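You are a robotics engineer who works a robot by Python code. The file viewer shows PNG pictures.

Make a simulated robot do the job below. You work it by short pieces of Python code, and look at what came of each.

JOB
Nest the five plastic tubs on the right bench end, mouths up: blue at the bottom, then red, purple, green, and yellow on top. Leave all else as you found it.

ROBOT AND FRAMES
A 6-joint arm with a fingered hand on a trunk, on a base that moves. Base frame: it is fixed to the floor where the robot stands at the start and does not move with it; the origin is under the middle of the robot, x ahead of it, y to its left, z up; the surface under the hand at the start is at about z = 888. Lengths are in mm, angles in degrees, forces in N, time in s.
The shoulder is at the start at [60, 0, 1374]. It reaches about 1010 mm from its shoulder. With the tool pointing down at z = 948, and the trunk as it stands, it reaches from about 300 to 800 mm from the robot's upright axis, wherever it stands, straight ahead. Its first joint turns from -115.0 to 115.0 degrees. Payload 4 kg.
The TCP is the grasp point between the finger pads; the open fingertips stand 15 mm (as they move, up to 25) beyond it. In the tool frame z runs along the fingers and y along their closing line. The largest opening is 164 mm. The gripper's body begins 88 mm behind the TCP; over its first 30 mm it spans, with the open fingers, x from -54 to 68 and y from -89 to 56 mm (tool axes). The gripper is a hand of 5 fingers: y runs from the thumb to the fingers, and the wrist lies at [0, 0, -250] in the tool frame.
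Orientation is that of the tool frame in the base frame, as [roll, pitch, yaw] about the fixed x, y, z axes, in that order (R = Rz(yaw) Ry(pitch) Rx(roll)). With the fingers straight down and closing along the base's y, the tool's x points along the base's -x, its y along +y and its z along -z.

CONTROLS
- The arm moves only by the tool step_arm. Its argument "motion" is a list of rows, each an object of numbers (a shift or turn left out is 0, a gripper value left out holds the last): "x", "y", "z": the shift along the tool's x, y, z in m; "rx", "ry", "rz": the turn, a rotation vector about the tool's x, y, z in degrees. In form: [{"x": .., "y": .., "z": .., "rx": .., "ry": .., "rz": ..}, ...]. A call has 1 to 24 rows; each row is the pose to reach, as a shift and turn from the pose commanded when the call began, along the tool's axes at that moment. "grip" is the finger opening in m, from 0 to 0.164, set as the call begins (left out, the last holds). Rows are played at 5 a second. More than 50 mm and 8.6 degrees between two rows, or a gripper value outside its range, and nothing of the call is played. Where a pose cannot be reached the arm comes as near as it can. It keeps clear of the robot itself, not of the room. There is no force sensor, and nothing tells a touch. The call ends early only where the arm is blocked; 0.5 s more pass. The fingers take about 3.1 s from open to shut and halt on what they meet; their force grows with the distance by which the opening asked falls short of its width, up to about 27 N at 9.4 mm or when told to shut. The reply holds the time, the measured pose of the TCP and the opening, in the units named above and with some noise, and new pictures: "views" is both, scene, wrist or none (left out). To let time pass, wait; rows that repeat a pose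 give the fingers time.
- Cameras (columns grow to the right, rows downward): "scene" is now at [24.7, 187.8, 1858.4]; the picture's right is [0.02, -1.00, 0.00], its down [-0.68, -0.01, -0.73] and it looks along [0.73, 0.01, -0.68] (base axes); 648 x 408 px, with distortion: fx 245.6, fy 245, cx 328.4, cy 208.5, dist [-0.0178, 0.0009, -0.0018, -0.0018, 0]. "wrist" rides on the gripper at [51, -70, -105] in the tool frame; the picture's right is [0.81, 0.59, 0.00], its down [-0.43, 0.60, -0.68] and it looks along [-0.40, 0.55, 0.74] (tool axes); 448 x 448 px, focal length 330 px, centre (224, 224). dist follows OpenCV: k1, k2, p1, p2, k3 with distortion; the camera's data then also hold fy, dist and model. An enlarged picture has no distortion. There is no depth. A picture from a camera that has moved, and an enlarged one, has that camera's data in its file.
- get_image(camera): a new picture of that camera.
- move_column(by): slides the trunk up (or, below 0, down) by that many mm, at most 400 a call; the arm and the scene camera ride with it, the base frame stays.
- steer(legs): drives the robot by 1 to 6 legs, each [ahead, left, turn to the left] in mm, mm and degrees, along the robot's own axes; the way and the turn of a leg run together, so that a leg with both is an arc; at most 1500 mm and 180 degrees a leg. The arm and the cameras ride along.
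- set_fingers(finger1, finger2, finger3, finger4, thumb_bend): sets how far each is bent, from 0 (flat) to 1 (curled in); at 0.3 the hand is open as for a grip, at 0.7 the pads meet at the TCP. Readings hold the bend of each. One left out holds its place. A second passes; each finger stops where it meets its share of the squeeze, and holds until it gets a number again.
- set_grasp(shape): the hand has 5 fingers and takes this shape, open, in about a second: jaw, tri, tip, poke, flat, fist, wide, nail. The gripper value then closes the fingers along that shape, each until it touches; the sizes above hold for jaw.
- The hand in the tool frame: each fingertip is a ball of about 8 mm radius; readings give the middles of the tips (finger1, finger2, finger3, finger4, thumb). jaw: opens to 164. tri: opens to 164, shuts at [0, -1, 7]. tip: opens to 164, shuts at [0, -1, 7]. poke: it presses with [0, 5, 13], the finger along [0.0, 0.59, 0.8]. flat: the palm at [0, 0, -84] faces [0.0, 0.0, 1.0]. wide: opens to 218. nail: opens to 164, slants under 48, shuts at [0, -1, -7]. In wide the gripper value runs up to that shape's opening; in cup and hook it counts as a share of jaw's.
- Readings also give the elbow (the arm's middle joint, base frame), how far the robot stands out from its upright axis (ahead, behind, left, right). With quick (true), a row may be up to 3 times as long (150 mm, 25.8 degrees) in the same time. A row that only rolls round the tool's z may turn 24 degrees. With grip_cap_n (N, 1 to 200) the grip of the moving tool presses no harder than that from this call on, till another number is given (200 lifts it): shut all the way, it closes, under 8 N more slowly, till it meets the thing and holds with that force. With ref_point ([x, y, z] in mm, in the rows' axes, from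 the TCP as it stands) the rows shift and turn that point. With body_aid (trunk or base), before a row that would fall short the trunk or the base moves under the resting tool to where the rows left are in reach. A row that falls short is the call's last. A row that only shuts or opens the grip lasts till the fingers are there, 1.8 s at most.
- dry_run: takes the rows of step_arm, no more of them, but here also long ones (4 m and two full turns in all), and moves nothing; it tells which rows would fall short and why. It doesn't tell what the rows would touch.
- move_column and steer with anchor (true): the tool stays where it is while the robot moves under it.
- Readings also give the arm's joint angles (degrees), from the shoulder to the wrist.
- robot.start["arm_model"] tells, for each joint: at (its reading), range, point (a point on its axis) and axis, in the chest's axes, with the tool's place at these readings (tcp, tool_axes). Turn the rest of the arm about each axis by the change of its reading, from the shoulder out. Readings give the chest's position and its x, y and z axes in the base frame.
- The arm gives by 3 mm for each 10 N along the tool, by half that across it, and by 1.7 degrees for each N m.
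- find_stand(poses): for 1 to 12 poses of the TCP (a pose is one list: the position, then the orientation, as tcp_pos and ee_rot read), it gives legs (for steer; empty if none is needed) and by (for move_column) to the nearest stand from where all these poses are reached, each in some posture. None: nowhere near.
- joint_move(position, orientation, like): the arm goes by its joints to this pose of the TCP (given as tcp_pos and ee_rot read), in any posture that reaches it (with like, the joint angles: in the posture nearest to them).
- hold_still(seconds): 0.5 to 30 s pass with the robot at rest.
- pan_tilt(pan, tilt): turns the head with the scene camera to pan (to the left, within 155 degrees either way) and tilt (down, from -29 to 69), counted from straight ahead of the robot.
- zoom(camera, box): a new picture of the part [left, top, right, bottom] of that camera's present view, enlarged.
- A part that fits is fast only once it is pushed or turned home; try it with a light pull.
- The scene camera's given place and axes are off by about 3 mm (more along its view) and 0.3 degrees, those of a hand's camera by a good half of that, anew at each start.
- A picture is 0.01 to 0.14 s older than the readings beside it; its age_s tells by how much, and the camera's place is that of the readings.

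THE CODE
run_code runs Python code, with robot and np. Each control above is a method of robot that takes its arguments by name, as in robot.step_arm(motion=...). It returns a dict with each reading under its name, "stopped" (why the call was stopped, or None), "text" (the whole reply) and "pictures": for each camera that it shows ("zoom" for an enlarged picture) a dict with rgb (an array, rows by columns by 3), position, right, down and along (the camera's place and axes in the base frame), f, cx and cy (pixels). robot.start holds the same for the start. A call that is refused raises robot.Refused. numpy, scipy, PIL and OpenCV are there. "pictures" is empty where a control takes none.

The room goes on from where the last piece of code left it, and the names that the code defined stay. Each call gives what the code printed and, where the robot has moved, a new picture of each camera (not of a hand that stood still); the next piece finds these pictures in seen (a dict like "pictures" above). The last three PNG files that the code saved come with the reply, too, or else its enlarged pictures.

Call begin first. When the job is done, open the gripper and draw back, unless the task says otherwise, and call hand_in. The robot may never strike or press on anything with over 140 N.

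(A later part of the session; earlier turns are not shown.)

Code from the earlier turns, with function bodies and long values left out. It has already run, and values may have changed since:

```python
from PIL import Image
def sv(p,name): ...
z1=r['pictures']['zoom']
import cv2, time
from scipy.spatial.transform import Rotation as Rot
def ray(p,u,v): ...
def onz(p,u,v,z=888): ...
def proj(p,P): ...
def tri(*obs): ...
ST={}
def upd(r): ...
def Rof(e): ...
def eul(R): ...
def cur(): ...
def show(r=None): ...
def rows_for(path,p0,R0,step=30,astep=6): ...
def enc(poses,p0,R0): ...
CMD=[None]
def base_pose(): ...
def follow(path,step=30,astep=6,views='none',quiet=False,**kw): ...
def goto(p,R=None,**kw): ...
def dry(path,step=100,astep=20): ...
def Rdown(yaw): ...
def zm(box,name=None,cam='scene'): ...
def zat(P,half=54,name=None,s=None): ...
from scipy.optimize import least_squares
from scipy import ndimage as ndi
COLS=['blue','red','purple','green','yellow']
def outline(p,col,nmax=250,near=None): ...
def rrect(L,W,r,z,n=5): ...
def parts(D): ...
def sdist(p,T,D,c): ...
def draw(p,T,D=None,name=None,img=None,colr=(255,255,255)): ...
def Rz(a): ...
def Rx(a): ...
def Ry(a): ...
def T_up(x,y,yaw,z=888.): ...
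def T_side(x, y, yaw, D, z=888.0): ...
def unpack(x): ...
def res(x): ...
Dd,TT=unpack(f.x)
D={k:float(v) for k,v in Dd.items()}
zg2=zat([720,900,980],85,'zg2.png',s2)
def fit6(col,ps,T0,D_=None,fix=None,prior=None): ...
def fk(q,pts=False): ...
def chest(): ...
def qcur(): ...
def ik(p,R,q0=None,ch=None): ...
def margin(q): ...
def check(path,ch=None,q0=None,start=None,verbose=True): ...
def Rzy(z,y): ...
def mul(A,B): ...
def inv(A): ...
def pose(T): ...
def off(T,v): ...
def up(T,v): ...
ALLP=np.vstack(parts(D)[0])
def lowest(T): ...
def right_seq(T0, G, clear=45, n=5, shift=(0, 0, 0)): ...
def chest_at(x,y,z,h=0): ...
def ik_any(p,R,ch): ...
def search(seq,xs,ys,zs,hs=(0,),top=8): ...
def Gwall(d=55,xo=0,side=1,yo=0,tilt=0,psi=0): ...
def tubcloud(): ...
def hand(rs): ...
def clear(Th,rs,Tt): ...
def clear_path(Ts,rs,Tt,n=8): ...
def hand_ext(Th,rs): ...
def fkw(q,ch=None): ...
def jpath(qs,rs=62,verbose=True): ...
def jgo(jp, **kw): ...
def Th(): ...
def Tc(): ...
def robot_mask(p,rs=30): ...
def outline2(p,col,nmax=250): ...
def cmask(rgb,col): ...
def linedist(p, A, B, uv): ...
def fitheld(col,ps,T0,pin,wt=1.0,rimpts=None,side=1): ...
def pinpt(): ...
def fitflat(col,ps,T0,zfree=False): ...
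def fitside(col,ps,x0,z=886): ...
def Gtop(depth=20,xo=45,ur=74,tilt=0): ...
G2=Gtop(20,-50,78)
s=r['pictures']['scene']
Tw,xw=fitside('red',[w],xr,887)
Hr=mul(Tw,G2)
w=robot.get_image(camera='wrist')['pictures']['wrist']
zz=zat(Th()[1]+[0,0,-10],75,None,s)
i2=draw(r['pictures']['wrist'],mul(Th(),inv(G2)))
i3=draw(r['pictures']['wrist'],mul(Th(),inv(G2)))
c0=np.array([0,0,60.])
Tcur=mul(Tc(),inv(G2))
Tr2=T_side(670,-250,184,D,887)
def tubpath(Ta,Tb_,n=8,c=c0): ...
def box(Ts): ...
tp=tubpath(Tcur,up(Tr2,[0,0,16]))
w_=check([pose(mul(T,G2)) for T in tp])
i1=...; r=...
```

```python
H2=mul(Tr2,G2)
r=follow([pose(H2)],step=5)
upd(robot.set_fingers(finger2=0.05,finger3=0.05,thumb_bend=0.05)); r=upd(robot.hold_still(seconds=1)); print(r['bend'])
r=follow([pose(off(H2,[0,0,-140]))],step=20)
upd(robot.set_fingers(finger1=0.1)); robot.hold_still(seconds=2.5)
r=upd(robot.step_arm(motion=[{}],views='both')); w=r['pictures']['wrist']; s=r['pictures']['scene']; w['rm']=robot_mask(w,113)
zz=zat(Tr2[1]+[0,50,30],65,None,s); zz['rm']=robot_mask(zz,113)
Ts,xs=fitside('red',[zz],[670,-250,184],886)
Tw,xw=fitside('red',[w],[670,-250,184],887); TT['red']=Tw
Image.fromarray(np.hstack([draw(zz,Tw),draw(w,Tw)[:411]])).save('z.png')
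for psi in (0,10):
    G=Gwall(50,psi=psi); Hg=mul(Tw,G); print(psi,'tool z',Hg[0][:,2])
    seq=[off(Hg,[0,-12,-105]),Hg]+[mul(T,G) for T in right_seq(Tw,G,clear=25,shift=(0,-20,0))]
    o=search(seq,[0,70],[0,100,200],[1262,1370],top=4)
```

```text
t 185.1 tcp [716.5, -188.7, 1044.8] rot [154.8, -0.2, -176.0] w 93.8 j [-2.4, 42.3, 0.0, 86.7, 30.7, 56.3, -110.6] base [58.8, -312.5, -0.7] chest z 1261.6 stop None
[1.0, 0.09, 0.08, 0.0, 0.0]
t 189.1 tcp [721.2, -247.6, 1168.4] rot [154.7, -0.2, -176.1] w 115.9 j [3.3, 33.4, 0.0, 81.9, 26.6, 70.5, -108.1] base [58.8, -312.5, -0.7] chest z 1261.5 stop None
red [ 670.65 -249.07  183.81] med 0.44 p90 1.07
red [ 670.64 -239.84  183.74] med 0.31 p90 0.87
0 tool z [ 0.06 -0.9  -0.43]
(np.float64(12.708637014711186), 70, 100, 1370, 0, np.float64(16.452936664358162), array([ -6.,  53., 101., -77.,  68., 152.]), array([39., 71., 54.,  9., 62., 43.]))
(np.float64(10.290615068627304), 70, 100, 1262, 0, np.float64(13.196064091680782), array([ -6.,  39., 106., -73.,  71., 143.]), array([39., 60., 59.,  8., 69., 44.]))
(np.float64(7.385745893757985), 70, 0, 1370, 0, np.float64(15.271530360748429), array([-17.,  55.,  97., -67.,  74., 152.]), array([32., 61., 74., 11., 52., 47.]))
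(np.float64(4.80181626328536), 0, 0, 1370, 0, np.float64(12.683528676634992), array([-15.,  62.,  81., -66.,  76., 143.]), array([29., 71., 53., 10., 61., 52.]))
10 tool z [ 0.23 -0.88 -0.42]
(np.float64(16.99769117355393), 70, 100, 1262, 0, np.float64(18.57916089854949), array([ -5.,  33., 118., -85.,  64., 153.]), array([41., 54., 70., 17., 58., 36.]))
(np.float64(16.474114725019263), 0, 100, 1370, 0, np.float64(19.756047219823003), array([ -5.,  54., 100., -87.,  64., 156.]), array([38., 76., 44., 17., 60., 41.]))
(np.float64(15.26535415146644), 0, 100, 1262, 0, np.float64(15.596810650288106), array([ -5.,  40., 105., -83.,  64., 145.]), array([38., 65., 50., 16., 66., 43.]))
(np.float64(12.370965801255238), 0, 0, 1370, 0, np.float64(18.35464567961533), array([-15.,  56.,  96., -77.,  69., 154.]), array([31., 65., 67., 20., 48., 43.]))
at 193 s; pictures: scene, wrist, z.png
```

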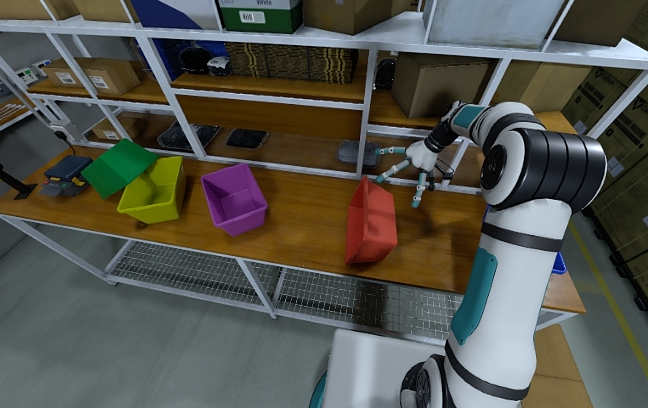

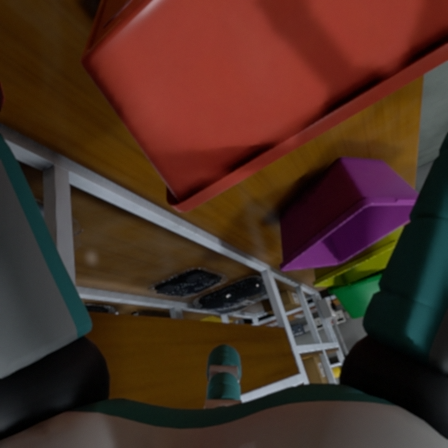

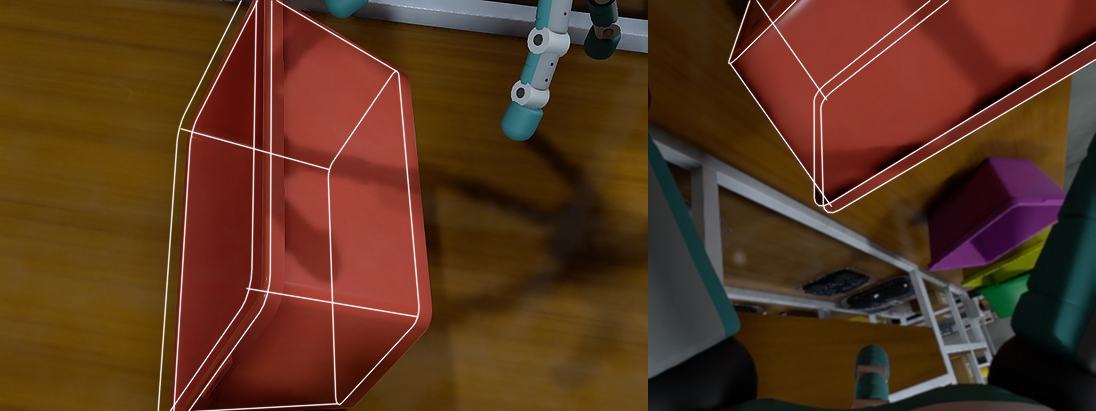

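```python
r=goto([620,-250,1270],Rdown(0),step=35,astep=6)
upd(robot.set_grasp(shape='jaw'))
upd(robot.move_column(by=60)); 
def drive_to(x,y,h=0):
    bx,by,bh=ST['robot x, y, heading']; d=Rz(-bh)@[x-bx,y-by,0]
    r=upd(robot.steer(legs=[[float(d[0]),float(d[1]),float(h-bh)]])); CMD[0]=None; show(); return r
r=drive_to(65,100)
G=Gwall(52,psi=5); Hg=mul(Tw,G)
pre=up(off(Hg,[0,-9,-115]),[0,0,80])
qp,e=ik(*pose(pre),[-6,40,106,-75,70,145]); print(qp,e)
qm=qcur().copy(); qm[5]=110
jp=jpath([qm,qp]); cl={k:min(min(clear(T,62,TT[k]).values()) for T in jp) for k in ('red','purple')}; print(cl)
if e<1 and min(cl.values())>40:
    r=jgo(jp,grip=0.11)
    r=follow([pose(off(Hg,[0,-9,-115]))],step=25,views='both'); draw(r['pictures']['wrist'],Tw,name='w.png')
```

```text
t 194.7 tcp [621.5, -250.8, 1266.9] rot [-179.8, -0.2, 180.0] w 121.4 j [-7.8, 11.4, 0.0, 95.8, -0.1, 73.0, -82.9] base [58.8, -312.5, -0.7] chest z 1260.7 stop None
t 199.5 tcp [622.3, 170.4, 1326.2] rot [-179.8, -0.2, -179.2] w 164.0 j [-7.5, 11.3, 0.0, 95.8, 0.0, 73.0, -83.2] base [56.0, 98.0, -0.1] chest z 1321.4 stop None
[ -5.85  33.47 110.89 -77.08  67.84 143.48] 0.006088138015113667
hand box [ 510. -111. 1114.] [ 718.  281. 1623.] 71
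{'red': 86.5, 'purple': 193.7}
t 207.9 tcp [649.1, -70.1, 1180.9] rot [115.2, -2.1, 8.4] w 110.5 j [-6.1, 33.2, 0.0, 111.3, -77.0, 67.9, 143.6] base [56.0, 97.6, -0.1] chest z 1321.5 stop None
t 209.1 tcp [650.3, -69.9, 1102.5] rot [115.2, -2.1, 8.4] w 110.5 j [-6.2, 43.4, 0.0, 109.1, -80.3, 66.3, 152.2] base [56.0, 97.6, -0.1] chest z 1321.5 stop None
at 209 s; pictures: scene, wrist, w.png
```

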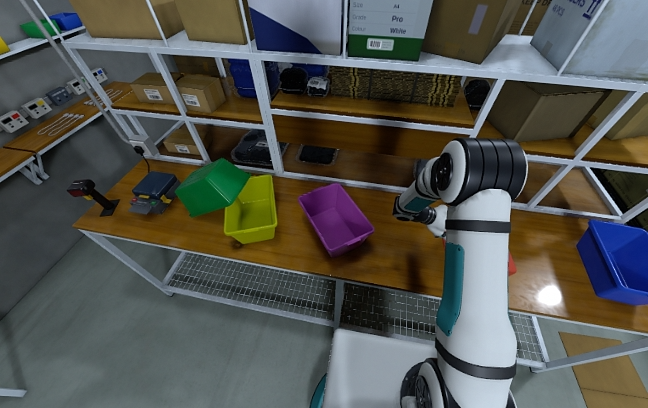

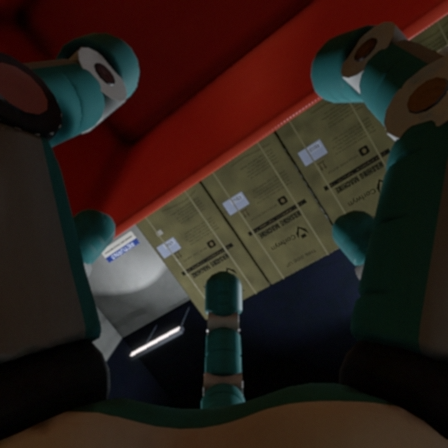

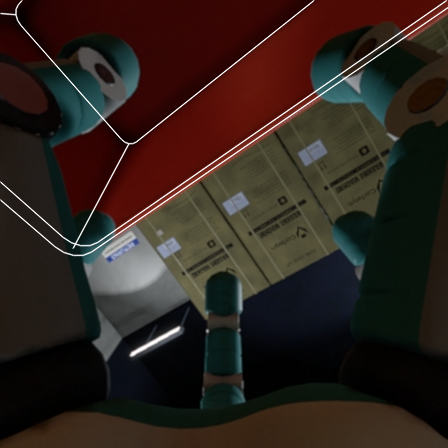

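```python
r=follow([pose(off(Hg,[0,-7,0]))],step=15)
r=follow([pose(off(Hg,[0,-3,0]))]*6,grip=0.05)
r=follow([pose(off(Hg,[0,-1,0]))]*10,grip=0.0,views='both'); i1=draw(r['pictures']['wrist'],Tw); print(r['fingertips'],r['bend'])
RS=right_seq(Tw,G,clear=35,shift=(0,-20,0)); hs=[mul(T,G) for T in RS]; print(box(RS))
w_=check([pose(h) for h in hs])
if w_[0]<1:
    r=follow([pose(hs[0])],step=10)
    r=follow([pose(h) for h in hs[1:]],step=14,astep=3.2,views='both'); i2=draw(r['pictures']['wrist'],RS[-1]); print(r['fingertips'])
    Image.fromarray(np.hstack([i1,i2])).save('w.png')
    r=upd(robot.pan_tilt(pan=-25,tilt=50)); s=r['pictures']['scene']; zz=zat(RS[-1][1]+[0,0,60],65,None,s); draw(zz,RS[-1],name='z.png')
```

```text
t 211.7 tcp [665.9, -174.2, 1055.6] rot [115.5, -2.1, 8.4] w 110.5 j [5.7, 51.2, 0.0, 103.4, -91.8, 60.8, 154.1] base [56.0, 97.6, -0.1] chest z 1321.5 stop None
t 213.4 tcp [665.5, -176.1, 1057.7] rot [115.5, -2.1, 8.4] w 47.9 j [5.9, 50.7, 0.0, 103.6, -91.8, 60.7, 153.8] base [56.0, 97.6, -0.1] chest z 1321.5 stop None
t 215.9 tcp [667.0, -176.7, 1060.7] rot [115.6, -2.1, 8.3] w 0.1 j [6.1, 50.5, 0.0, 103.6, -91.7, 60.6, 153.5] base [56.0, 97.6, -0.1] chest z 1322.7 stop None
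[[8.9, -2.5, 6.9], [6.3, 8.7, 4.9], [-4.5, 9.2, 5.3], [-7.9, -2.5, 10.4], [-0.3, -3.1, 4.4]] [0.69, 0.69, 0.69, 0.67, 0.7]
(array([ 507., -317.,  921.]), array([ 825.,  -59., 1137.]))
  0 [ 666. -176. 1096.] q [  6.  46. 105. -90.  61. 151.] err 0.0
  1 [ 667. -204. 1102.] q [ 13.  40. 105. -79.  46. 136.] err 0.1
  2 [ 669. -232. 1095.] q [ 20.  38. 100. -57.  35. 110.] err 0.3
  3 [ 670. -257. 1077.] q [ 28.  42.  91. -25.  35.  77.] err 0.0
  4 [ 671. -277. 1048.] q [34. 50. 79. -1. 45. 52.] err 0.1
  5 [ 672. -293. 1010.] q [40. 63. 61. 13. 60. 40.] err 0.1
  worst 0.3 margin 20.0 jump 16.9
t 217.2 tcp [668.1, -178.7, 1095.6] rot [115.6, -2.1, 8.4] w 0.1 j [6.1, 45.6, 0.0, 105.5, -90.1, 60.5, 150.1] base [56.0, 97.6, -0.1] chest z 1322.7 stop None
t 224.0 tcp [673.1, -294.5, 1009.9] rot [-169.3, -4.9, 2.8] w 0.1 j [39.8, 62.5, 0.0, 61.6, 13.0, 60.1, 40.2] base [56.0, 97.6, -0.1] chest z 1321.5 stop None
[[8.9, -2.5, 6.9], [6.3, 8.7, 4.9], [-5.5, 9.8, 5.9], [-7.9, -2.5, 10.4], [-0.3, -3.1, 4.4]]
at 225 s; pictures: scene, wrist, w.png, z.png
```

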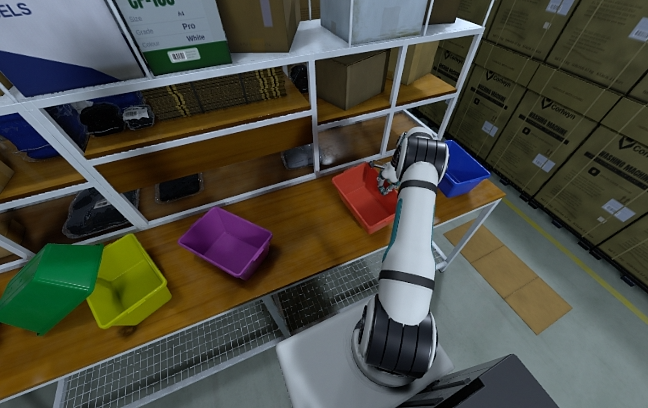

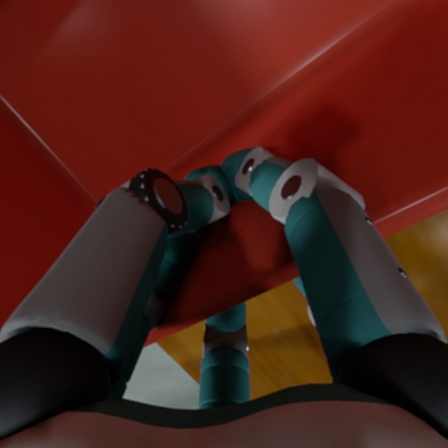

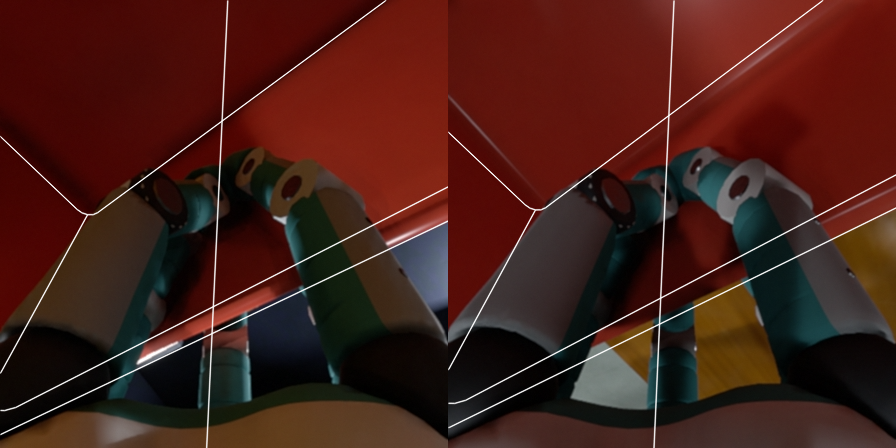

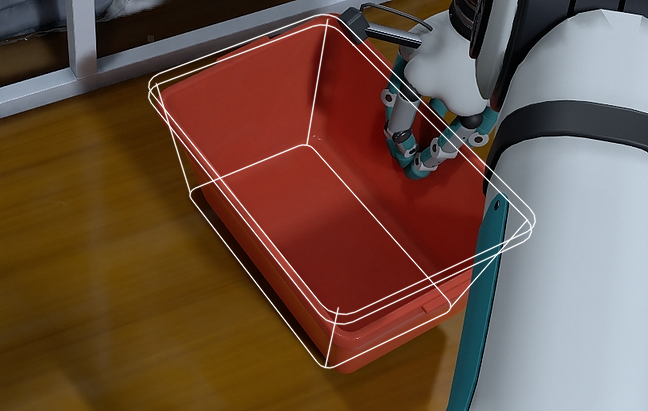

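```python
Tdown=up(RS[-1],[0,0,-34]); H0=mul(Tdown,G)
r=follow([pose(H0)],step=7)
r=follow([pose(H0)]*8,grip=0.11)
r=follow([pose(off(H0,[0,-5,0])),pose(off(H0,[0,-5,-130]))],step=15)
p,R=base_pose()
# a view from above the left side for the wrist camera
r=upd(robot.step_arm(motion=[{}],views='both')); w=r['pictures']['wrist']; s=r['pictures']['scene']; w['rm']=robot_mask(w,62)
zz=zat(Tdown[1]+[0,0,60],65,None,s); zz['rm']=robot_mask(zz,62)
Ts=fitflat('red',[zz],T_up(*Tdown[1][:2],eul(Tdown[0])[2],886))
Tw=fitflat('red',[w],T_up(*Ts[1][:2],eul(Ts[0])[2],887))
Image.fromarray(np.hstack([draw(zz,Ts),draw(w,Tw)[:411]])).save('z.png')
```

```text
t 226.8 tcp [673.7, -293.5, 978.7] rot [-168.6, -4.8, 2.8] w 0.1 j [39.8, 66.7, 0.0, 58.5, 13.5, 59.7, 39.8] base [56.0, 97.6, -0.1] chest z 1321.9 stop None
t 230.7 tcp [674.6, -295.3, 976.1] rot [-169.2, -4.9, 2.8] w 110.5 j [39.7, 66.4, 0.0, 59.5, 13.3, 58.4, 39.8] base [56.0, 97.6, -0.1] chest z 1321.6 stop None
t 233.1 tcp [661.8, -314.8, 1103.1] rot [-169.2, -5.0, 2.8] w 110.5 j [41.5, 55.4, 0.0, 60.3, 12.0, 68.7, 40.6] base [56.0, 97.6, -0.1] chest z 1321.6 stop None
red t [ 665.23 -219.52  886.  ] yaw -175.3 med 0.46 p90 2.26
red t [ 698.54 -211.4   887.  ] yaw -176.2 med 0.46 p90 23.15
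at 233 s; pictures: scene, wrist, z.png
```

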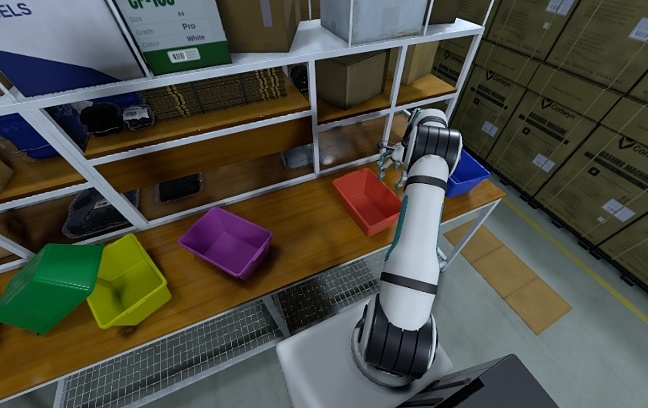

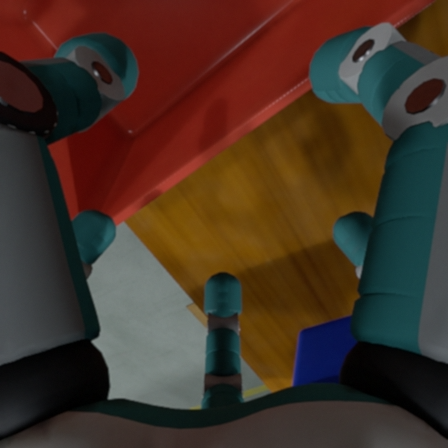

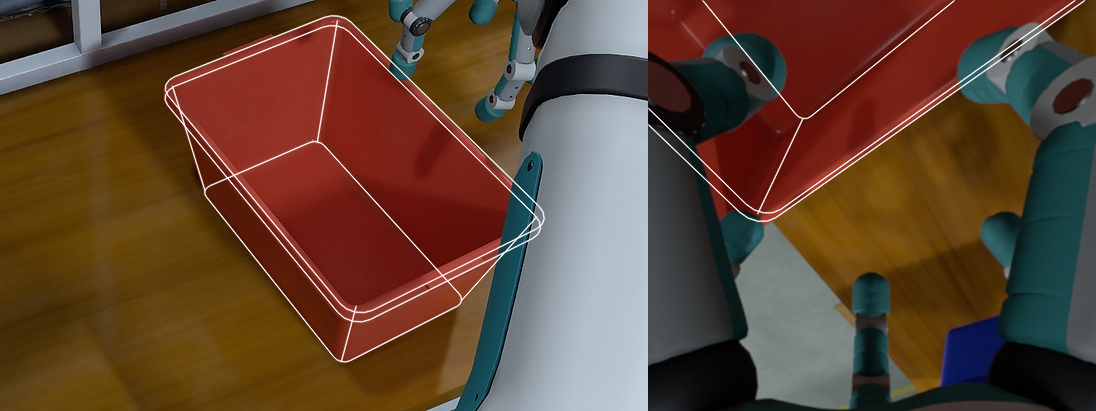

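```python
BIAS=np.array([2.,7.,1.])
def pick_up(T,d=33,psi=0,side=1,lift=60,xo=0):
    G=Gwall(d,psi=psi,side=side,xo=xo); Hg=mul(T,G)
    w_=check([pose(off(Hg,[0,-8,-85])),pose(off(Hg,[0,-7,0])),pose(up(Hg,[0,0,lift]))],verbose=False); assert w_[0]<1,w_
    r=follow([pose(off(Hg,[0,-8,-85]))],step=25,grip=0.11,quiet=True)
    r=follow([pose(off(Hg,[0,-7,0]))],step=15,views='wrist',quiet=True); i0=draw(r['pictures']['wrist'],T)
    r=follow([pose(off(Hg,[0,-4,0]))]*6,grip=0.05,quiet=True)
    r=follow([pose(off(Hg,[0,-2,0]))]*10,grip=0.0,views='wrist'); i1=draw(r['pictures']['wrist'],T); print(r['fingertips'])
    r=follow([pose(up(off(Hg,[0,-2,0]),[0,0,lift]))],step=10,views='both'); i2=draw(r['pictures']['wrist'],up(T,[0,0,lift])); print(r['fingertips'])
    Image.fromarray(np.hstack([i0,i1,i2])).save('w.png')
    return G,r
Tred=up(Ts,BIAS)
G,r=pick_up(Tred)
def meas_held(col,G,name='z.png',half=62,Tinit=None):
    Te=Tinit or mul(Th(),inv(G)); zz=zat(Te[1]+[0,0,60],half,None); zz['rm']=robot_mask(zz,25)
    zz['position']=zz['position']+BIAS
    c=outline2(zz,col); pin=pinpt(); pl=G[1]+G[0]@[0,3,7]
    def mk(x):
        R=Rot.from_rotvec(np.radians(x[3:])).as_matrix(); return (R@Te[0],pin+R@(Te[1]-pin)+x[:3])
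    def rs(x):
        T=mk(x); e=G[0].T@(T[0].T@(pin-T[1])-pl)
        return np.r_[sdist(zz,T,D,c),np.repeat(e*[0.15,0.7,0.2],10)]
    f=least_squares(rs,np.zeros(6),loss='soft_l1',f_scale=1.5,x_scale=[5,5,5,2,2,2])
    f=least_squares(rs,f.x,loss='cauchy',f_scale=1.5,x_scale=[5,5,5,2,2,2])
    T=mk(f.x); print(col,'t',T[1],'eul',eul(T[0]),'pinch in tub',T[0].T@(pin-T[1]),'planned',pl,'low %.1f med %.2f p90 %.2f'%(lowest(T),np.median(np.abs(f.fun)),np.percentile(np.abs(f.fun),90)))
    im=draw(zz,T,name=name); return T,zz
Tn,zz=meas_held('red',G)
```

```text
t 240.2 tcp [676.4, -300.4, 993.6] rot [-169.1, 0.1, 4.6] w 2.7 j [38.8, 69.0, 0.0, 51.2, 8.6, 67.5, 43.0] base [56.0, 97.6, -0.1] chest z 1321.6 stop None
[[6.5, -2.1, 9.5], [5.2, 10.6, 5.7], [-5.9, 10.6, 6.0], [-5.8, -0.8, 9.3], [0.1, -7.7, 5.7]]
t 242.0 tcp [677.3, -301.5, 1053.3] rot [-169.4, 0.1, 4.4] w 3.2 j [38.7, 63.0, 0.0, 53.5, 8.0, 70.8, 43.8] base [56.0, 97.6, -0.1] chest z 1321.6 stop None
[[6.5, -2.1, 9.5], [5.2, 10.6, 5.7], [-5.9, 10.6, 6.0], [-6.1, -1.7, 7.9], [0.1, -7.7, 5.7]]
red t [ 662.96 -222.82  943.93] eul [   5.24   -1.2  -175.93] pinch in tub [-6.57 90.15 94.25] planned [ 0.   91.74 99.9 ] low 935.2 med 2.85 p90 15.83
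at 242 s; pictures: scene, wrist, w.png, z.png
```

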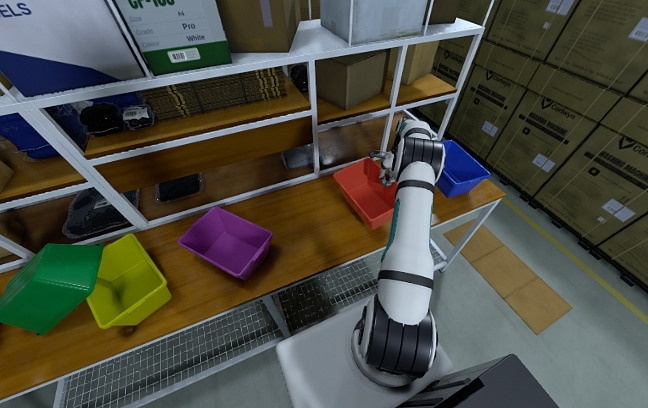

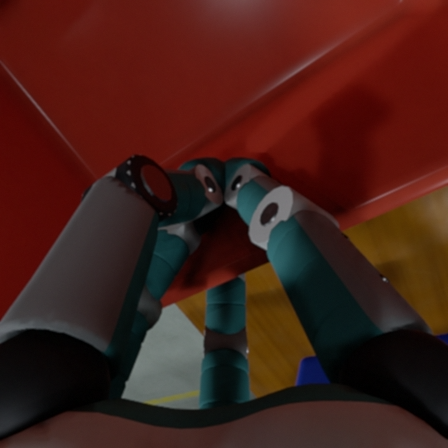

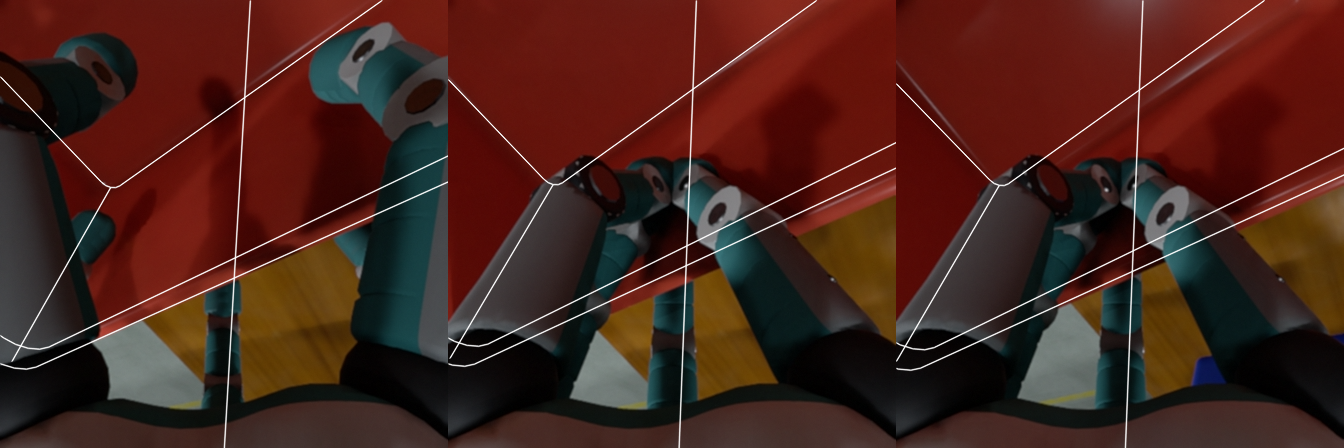

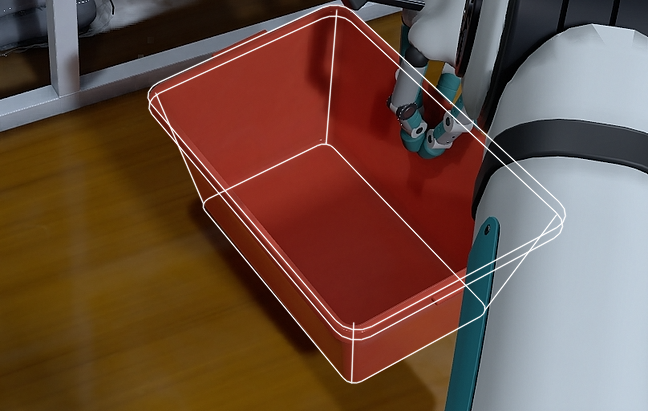

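```python
Gm=mul(inv(Tn),Th())   # hand in the tub frame, as measured
STACK=up(TT['blue'],BIAS); yawS=eul(STACK[0])[2]; print(STACK[1],yawS)
Tl=T_up(670,-230,yawS,1065)
w_=check([pose(mul(Tl,Gm))])
r=follow([pose(mul(Tl,Gm))],step=14,astep=2)
r=drive_to(56,-385)
r=upd(robot.step_arm(motion=[{}],views='both')); print(r['fingertips'])
Tn,zz=meas_held('red',G,Tinit=mul(Th(),inv(Gm)),half=75); draw(zz,STACK,img=draw(zz,Tn),colr=(255,255,0),name='z.png');
```

```text
[ 685.44 -715.49  887.  ] 174.3199255374277
  0 [ 668. -319. 1167.] q [42. 58. 48. 13. 81. 51.] err 14.0
  worst 14.0 margin 0.0 jump 4.3
!! stopped None err 20.799981760791088
time_s: 243.8
tcp_pos: [669.2, -317.0, 1146.2]
ee_rot: [-165.3, -1.4, -3.7]
width: 3.2
shape: jaw
bend: [0.69, 0.69, 0.69, 0.69, 0.69]
fingertips: [[6.5, -2.1, 9.5], [5.2, 10.6, 5.7], [-5.9, 10.6, 6.0], [-6.1, -1.7, 7.9], [0.1, -7.7, 5.7]]
joint angles: [41.8, 57.7, 0.0, 50.1, 12.5, 80.3, 48.9]
elbow: [359.6, -115.8, 1475.4]
out of reach, approached as far as the arm can: row 8 (row 8: joint 5 at its end (1 is at the shoulder); short by 8.0 mm and 1.0 degrees)
joints allow a turn about the tool's z of: [120.0, -220.0]
trunk travel left (down, up): [-850.0, 140.0]
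robot x, y, heading: [56.0, 97.6, -0.1]
stands out: [679.0, 352.0, 309.0, 542.0]
chest position: [63.3, 94.9, 1321.6]
chest axes: [[1.0, 0.0031, -0.0017], [-0.0031, 1.0, 0.001], [0.0017, -0.001, 1.0]]
head pan, tilt: [-25.1, 50.0]
t 243.8 tcp [669.2, -317.0, 1146.2] rot [-165.3, -1.4, -3.7] w 3.2 j [41.8, 57.7, 0.0, 50.1, 12.5, 80.3, 48.9] base [56.0, 97.6, -0.1] chest z 1321.6 stop None
t 250.5 tcp [674.9, -793.6, 1147.3] rot [-165.3, -1.4, -3.6] w 3.2 j [41.6, 57.4, 0.0, 50.5, 12.5, 80.2, 49.1] base [63.1, -381.7, 0.9] chest z 1320.9 stop None
[[6.5, -2.1, 9.5], [5.2, 10.6, 5.7], [-5.9, 10.6, 6.0], [-6.1, -1.7, 7.9], [0.1, -7.7, 5.7]]
red t [ 700.63 -724.96 1035.45] eul [  9.36 -11.34 166.63] pinch in tub [29.06 88.47 86.22] planned [ 0.   91.74 99.9 ] low 1001.8 med 0.80 p90 4.76
at 251 s; pictures: scene, wrist, z.png
```

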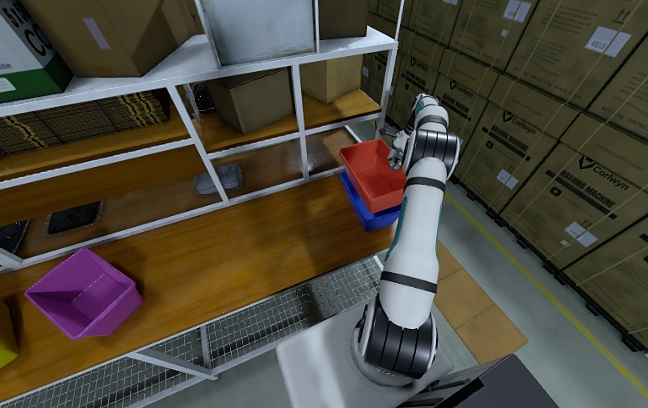

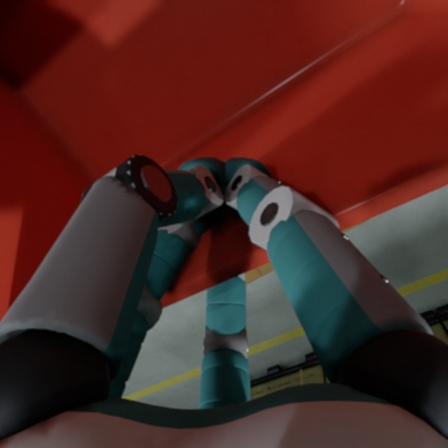

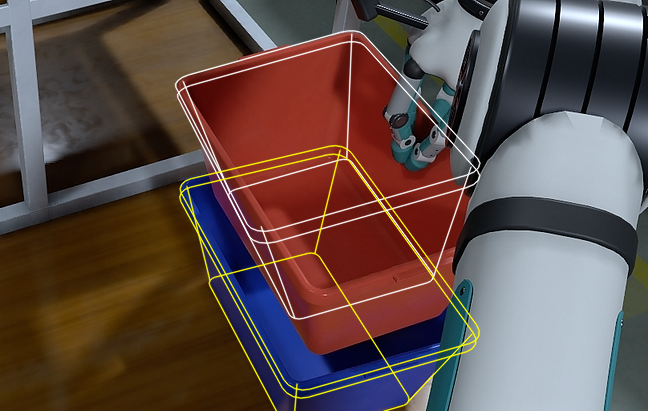

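```python
FRONT=[None]
def outline(p,col,nmax=250,near=None):
    m=cmask(p['rgb'],col)
    l,n=ndi.label(m)
    if n==0: return np.zeros((0,2))
    sz=ndi.sum(m,l,range(1,n+1)); k=1+np.argmax(sz)
    m=ndi.binary_fill_holes(l==k).astype(np.uint8)
    cs,_=cv2.findContours(m,cv2.RETR_EXTERNAL,cv2.CHAIN_APPROX_NONE)
    c=max(cs,key=len)[:,0,:]
    oth=np.zeros_like(m)
    if FRONT[0]!=col:
        for o in COLS:
            if o!=col: oth|=cmask(p['rgb'],o)
        oth=cv2.dilate(oth,np.ones((7,7),np.uint8))
    Hh,Ww=m.shape
    ok=(c[:,0]>1)&(c[:,0]<Ww-2)&(c[:,1]>1)&(c[:,1]<Hh-2)&(oth[c[:,1],c[:,0]]==0)
    c=c[ok].astype(float)
    return c[::max(1,len(c)//nmax)]
FRONT[0]='red'
Tn,zz=meas_held('red',G,Tinit=mul(Th(),inv(Gm)),half=85)
Tb_=fitflat('blue',[zz],STACK)
draw(zz,Tb_,img=draw(zz,Tn),colr=(255,255,0),name='z.png'); print(mul(Th(),inv(Gm))[1],eul(mul(Th(),inv(Gm))[0]))
```

```text
red t [ 675.69 -711.12 1041.18] eul [  3.67   0.13 175.35] pinch in tub [-6.26 88.91 91.99] planned [ 0.   91.74 99.9 ] low 1036.4 med 0.63 p90 12.12
blue t [ 687.64 -717.35  887.  ] yaw 174.2 med 0.39 p90 1.11
[ 674.48 -706.38 1042.02] [  1.54   0.18 176.24]
at 251 s; pictures: z.png
```

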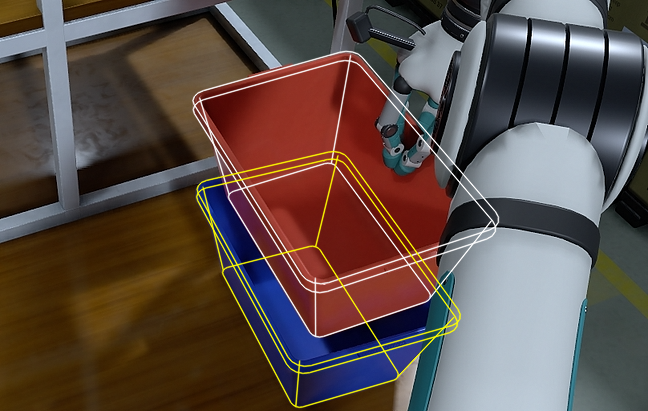

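```python
Gm=mul(inv(Tn),Th()); Gm=(Gm[0],Gm[1]+[2,0,3]); STACK=Tb_
path=[pose(mul(up(STACK,[0,0,h]),Gm)) for h in (135,90,52)]
w_=check(path); assert w_[0]<1
r=follow(path[:2],step=8,astep=1.5)
r=follow(path[2:],step=6,views='both'); print(r['fingertips'])
zz=zat(STACK[1]+[0,0,110],62,None); zz['position']=zz['position']+BIAS
Image.fromarray(np.hstack([zz['rgb'],draw(zz,STACK,img=draw(zz,mul(Th(),inv(Gm))),colr=(255,255,0))])).save('z.png')
```

```text
0 [ 683. -806. 1125.] q [43. 66. 39. 15. 81. 50.] err 24.3
  1 [ 683. -806. 1080.] q [43. 69. 40. 15. 81. 49.] err 3.4
  2 [ 683. -806. 1042.] q [43. 72. 39. 15. 79. 48.] err 0.0
  worst 24.3 margin 0.0 jump 10.9
Traceback (most recent call last):
  File "code43", line 4, in <module>
    w_=check(path); assert w_[0]<1
                           ^^^^^^^
AssertionError
at 251 s; pictures: none, as the robot has not moved
```

```python
r=upd(robot.move_column(by=100,anchor=True)); show()
w_=check(path); assert w_[0]<1
r=follow(path[:2],step=8,astep=1.5)
r=follow(path[2:],step=6,views='both'); print(r['fingertips'])
zz=zat(STACK[1]+[0,0,110],62,None); zz['position']=zz['position']+BIAS
Image.fromarray(np.hstack([zz['rgb'],draw(zz,STACK,img=draw(zz,mul(Th(),inv(Gm))),colr=(255,255,0))])).save('z.png')
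```

```text
t 253.4 tcp [674.3, -794.6, 1144.3] rot [-165.7, -1.3, -3.5] w 3.2 j [41.7, 65.1, 0.0, 51.3, 12.7, 71.7, 47.1] base [63.2, -385.2, 0.4] chest z 1421.2 stop None
  0 [ 683. -806. 1125.] q [43. 74. 38. 15. 78. 48.] err 0.2
  1 [ 683. -806. 1080.] q [43. 80. 34. 15. 77. 47.] err 0.0
  2 [ 683. -806. 1042.] q [43. 85. 29. 15. 76. 47.] err 0.1
  worst 0.2 margin 2.6 jump 13.3
t 255.8 tcp [683.6, -805.6, 1081.0] rot [-162.1, -1.2, -4.7] w 3.2 j [42.9, 78.9, 0.0, 35.2, 15.3, 76.6, 47.1] base [63.2, -385.2, 0.4] chest z 1421.2 stop None
t 257.6 tcp [684.5, -804.5, 1041.5] rot [-162.1, -1.2, -4.7] w 3.2 j [42.8, 84.8, 0.0, 29.6, 15.3, 76.2, 47.1] base [63.2, -385.2, 0.4] chest z 1421.2 stop None
[[6.5, -2.1, 9.5], [5.2, 10.6, 5.7], [-5.9, 10.6, 6.0], [-6.1, -1.7, 7.9], [0.1, -7.7, 5.7]]
at 258 s; pictures: scene, wrist, z.png
```

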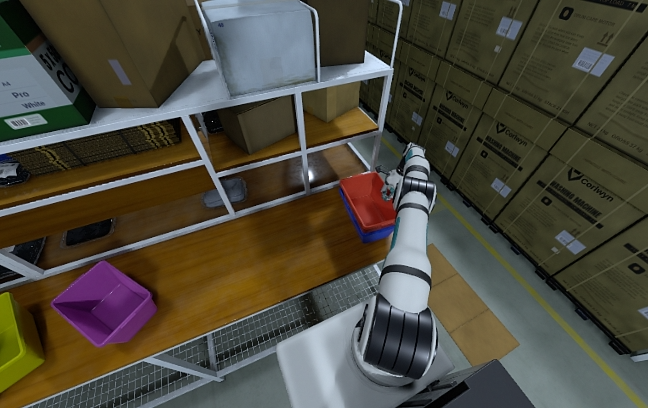

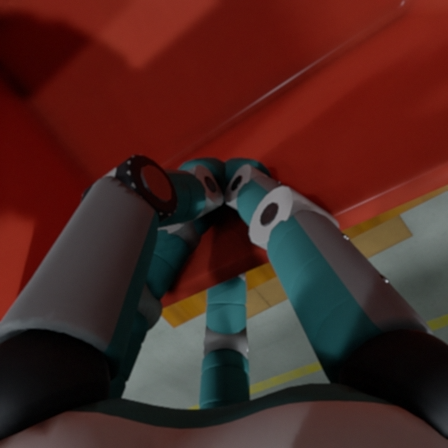

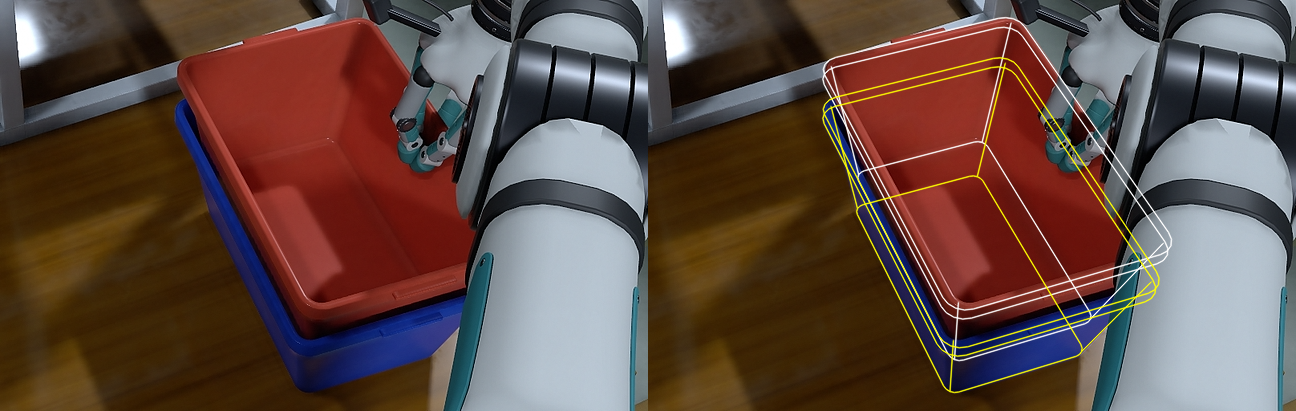

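```python
def release(H0):
    follow([pose(H0)]*4,grip=0.012,quiet=True)
    follow([pose(H0)]*4,grip=0.028,quiet=True)
    follow([pose(H0)]*7,grip=0.09,quiet=True)
    return follow([pose(off(H0,[0,-3,-90]))],step=15,views='both')
H0=up(Tc(),[0,0,-1]); 
r=release(H0)
def look_stack(name='z.png',half=55):
    zz=zat(STACK[1]+[0,0,90],half,None); zz['position']=zz['position']+BIAS; zz['rm']=robot_mask(zz,62); return zz
zz=look_stack()
Tt=fitflat('red',[zz],up(STACK,[0,0,14]),zfree=True)
Image.fromarray(np.hstack([zz['rgb'],draw(zz,STACK,img=draw(zz,Tt),colr=(255,255,0))])).save('z.png')
```

```text
t 265.8 tcp [677.6, -825.9, 1123.9] rot [-161.9, -1.6, -4.8] w 89.3 j [44.4, 77.3, 0.0, 32.1, 15.2, 81.3, 46.7] base [63.2, -385.2, 0.4] chest z 1419.5 stop None
red t [ 762.04 -764.8   823.52] yaw 175.0 med 2.39 p90 8.88
at 266 s; pictures: scene, wrist, z.png
```

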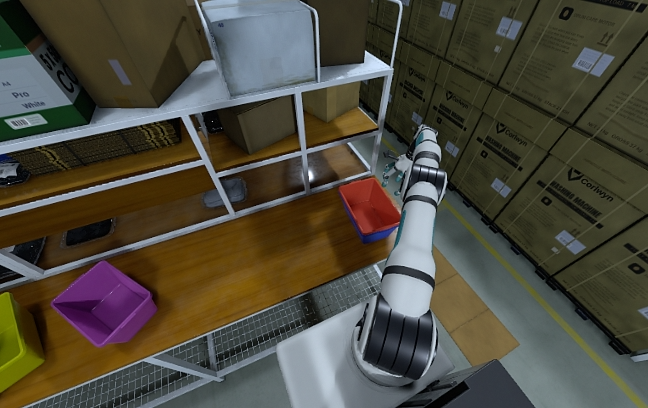

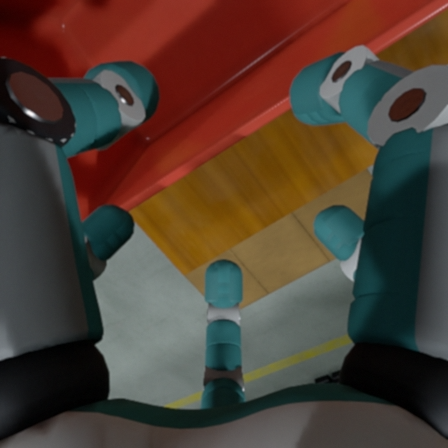

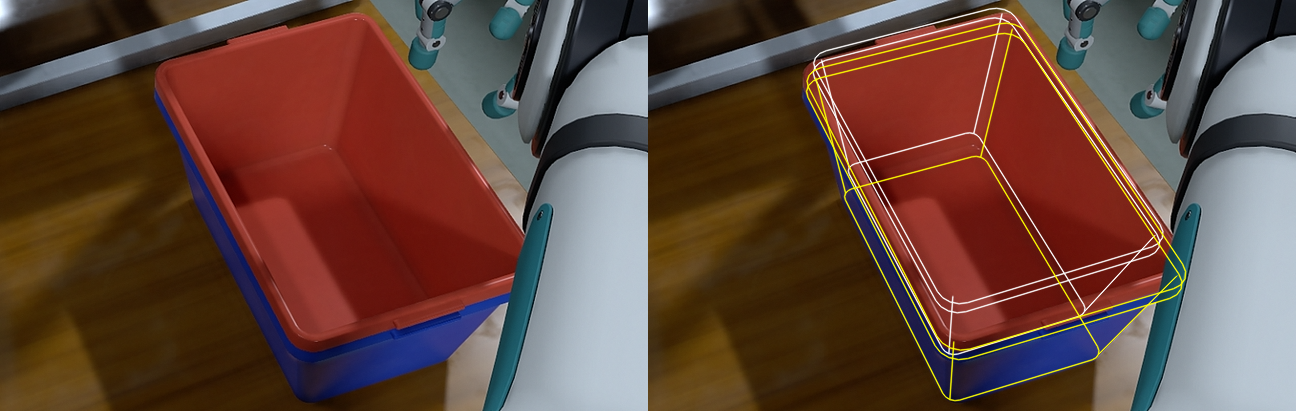

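```python
FRONT[0]=None
path=[([560,-780,1270],Rdown(180))]; w_=check(path); assert w_[0]<1
r=follow(path,step=35,astep=6,grip=0.11)
r=drive_to(60,660)
r=upd(robot.pan_tilt(pan=0,tilt=52)); s=r['pictures']['scene']
def zb_(P,half):
    z=zat(np.array(P),half,None); z['position']=z['position']+BIAS; z['rm']=robot_mask(z,62); return z
zp=zb_(TT['purple'][1]+[0,0,60],65); zg3=zb_([740,920,990],85)
Tp=fitflat('purple',[zp],T_up(705,392,217.6,887))
Image.fromarray(draw(zp,Tp)).save('z.png'); sv(zg3,'zg3.png')
```

```text
0 [ 560 -780 1270] q [43. 32. 89. -0. 59. 48.] err 0.0
  worst 0.1 margin 6.9 jump 17.4
t 268.2 tcp [555.0, -775.2, 1265.4] rot [-179.9, -0.3, -0.1] w 109.2 j [43.0, 31.9, 0.0, 90.6, 0.5, 57.2, 47.1] base [63.2, -385.2, 0.4] chest z 1421.2 stop None
t 273.5 tcp [551.8, 256.8, 1265.3] rot [-180.0, -0.4, 0.3] w 109.2 j [42.9, 31.9, 0.0, 90.6, 0.4, 57.2, 47.2] base [63.1, 646.9, 0.8] chest z 1419.4 stop None
purple t [705.32 390.24 887.  ] yaw -142.2 med 0.45 p90 2.58
at 275 s; pictures: scene, wrist, z.png, zg3.png
```

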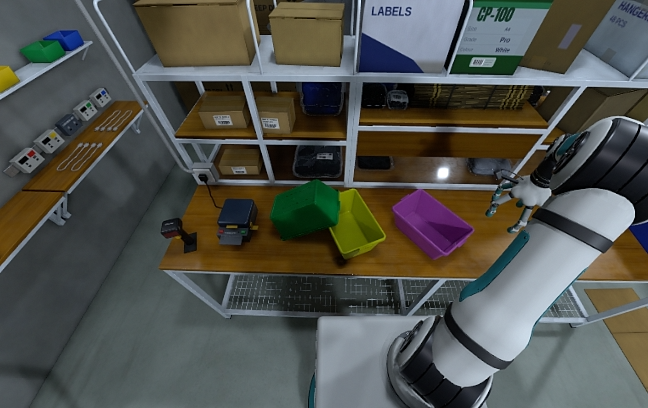

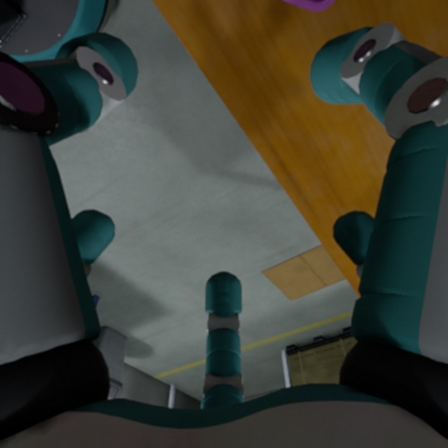

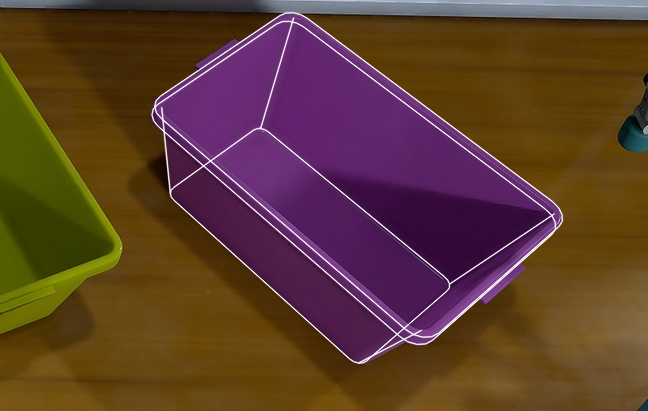

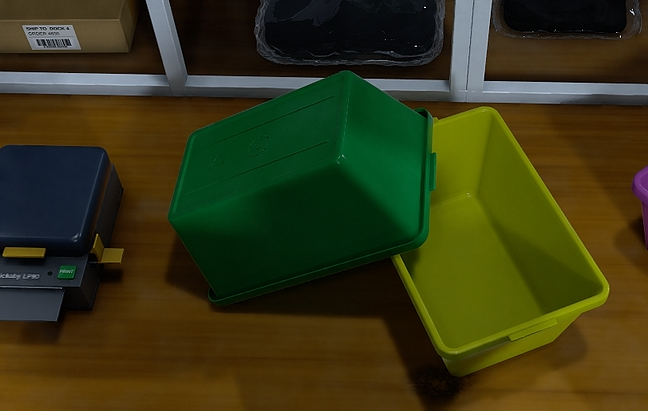

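```python
import copy
def biased(p):
    q=dict(p); q['position']=p['position']+BIAS; return q
FRONT[0]='green'
gs=[biased(z1),biased(zg2),zg3]
Tg=fit6('green',gs,(Rz(-70)@Ry(-28)@Rx(180),np.array([760,1000,1070.])))
FRONT[0]=None
Ty=fit6('yellow',gs,up(TT['yellow'],BIAS),fix='flat')
Image.fromarray(np.vstack([np.hstack([draw(p,Tg) for p in gs[:2]]),np.hstack([draw(zg3,Tg),draw(zg3,Ty)])])).save('fit_g.png')
P=parts(D)[1]; print('rim',(P[0][[2,7,12,17]]@Tg[0].T+Tg[1]).round().tolist(),'base',(P[3][[2,7,12,17]]@Tg[0].T+Tg[1]).round().tolist()); print(Tg[0])
G=Gwall(33); Hg=mul(Tp,G)
check([pose(off(Hg,[0,-8,-85])),pose(Hg),pose(up(Hg,[0,0,60])),pose(mul(T_up(660,370,174,1080),G))]); print(hand_ext(off(Hg,[0,-8,-85]),62))
```

```text
green t [ 761.29  998.93 1077.43] eul [178.12 -30.94 -91.94] med 0.74 p90 2.80
yellow t [702.84 753.59 886.99] eul [ 0.   -0.   23.12] med 0.62 p90 4.01
rim [[654.0, 809.0, 1042.0], [662.0, 1062.0, 890.0], [856.0, 1052.0, 885.0], [847.0, 800.0, 1037.0]] base [[690.0, 903.0, 1139.0], [697.0, 1102.0, 1020.0], [832.0, 1095.0, 1016.0], [826.0, 896.0, 1135.0]]
[[-0.03 -1.   -0.05]
 [-0.86  0.05 -0.51]
 [ 0.51  0.03 -0.86]]
  0 [ 765.  313. 1079.] q [29. 92. 10.  4. 81. 23.] err 19.6
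  1 [760. 319. 994.] q [29. 98. 10.  4. 81. 23.] err 20.3
  2 [ 760.  319. 1054.] q [29. 94. 10.  4. 81. 23.] err 12.0
  3 [ 651.  280. 1187.] q [ 37. 155.   2.   2.  81.  68.] err 829.8
  worst 829.8 margin 0.0 jump 61.3
(array([ 694.,  225., 1054.]), array([ 848.,  406., 1370.]))
at 275 s; pictures: fit_g.png
```

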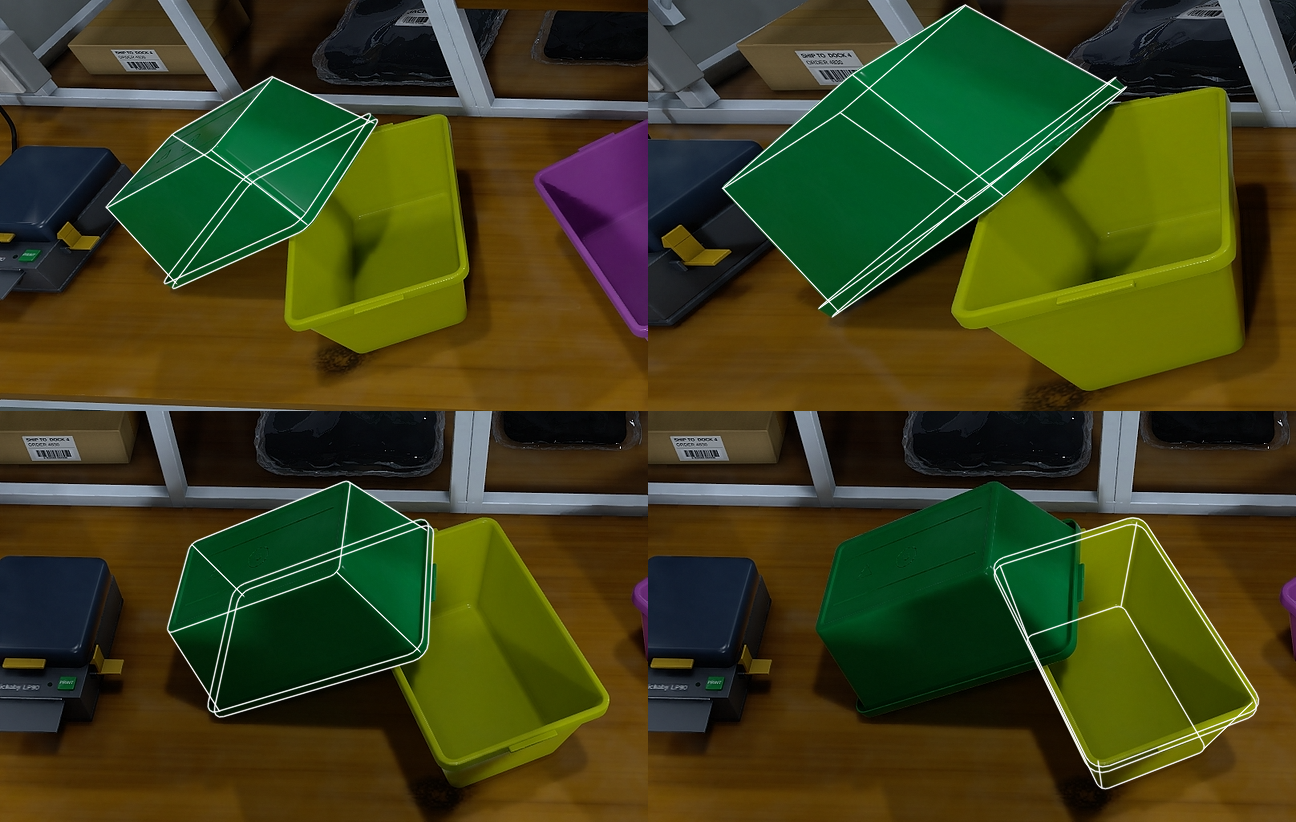

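```python
TT['green']=Tg; TT['yellow']=Ty
for psi in (0,8):
    G=Gwall(33,psi=psi); Hg=mul(Tp,G)
    seq=[off(Hg,[0,-8,-85]),Hg,up(Hg,[0,0,60]),mul(T_up(660,370,174,1090),off((G[0]@Rx(-5),G[1]),[0,0,0]))]
    print(psi,eul(seq[-1][0])); o=search(seq,[70,110],[400,480,560],[1420,1455],top=4)
```

```text
0 [-174.35    0.     -6.  ]
(np.float64(29.1980693518423), 110, 400, 1455, 0, np.float64(7.425731834080011), array([11., 61., 76.,  9., 52., 35.]), array([ 17.,  31., 111.,   9.,  40.,  73.]))
(np.float64(26.94381795953276), 110, 400, 1420, 0, np.float64(6.965163061034815), array([11., 57., 77.,  9., 54., 35.]), array([ 17.,  27., 110.,   8.,  44.,  73.]))
(np.float64(25.48714928711155), 110, 480, 1455, 0, np.float64(7.558931982264767), array([18., 64., 70.,  7., 56., 30.]), array([ 25.,  34., 105.,   8.,  43.,  65.]))
(np.float64(23.363391060269414), 110, 480, 1420, 0, np.float64(7.046007032813691), array([18., 60., 71.,  7., 58., 30.]), array([ 25.,  31., 105.,   7.,  47.,  66.]))
8 [-174.24   -7.86   -7.49]
(np.float64(32.344236678901225), 110, 480, 1455, 0, np.float64(7.852513238900485), array([22., 61., 77., 16., 49., 20.]), array([ 26.,  31., 112.,  15.,  33.,  59.]))
(np.float64(31.988872307813622), 70, 400, 1455, 0, np.float64(8.738432399577285), array([14., 63., 73., 17., 49., 28.]), array([ 16.,  32., 110.,  13.,  32.,  70.]))
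(np.float64(30.146987986213873), 110, 480, 1420, 0, np.float64(7.792291799689295), array([22., 57., 79., 16., 51., 21.]), array([ 26.,  27., 111.,  13.,  37.,  60.]))
(np.float64(29.88794186445167), 70, 400, 1420, 0, np.float64(8.63134384573295), array([14., 59., 75., 17., 51., 28.]), array([ 16.,  28., 110.,  12.,  36.,  72.]))
at 275 s; pictures: none, as the robot has not moved
```

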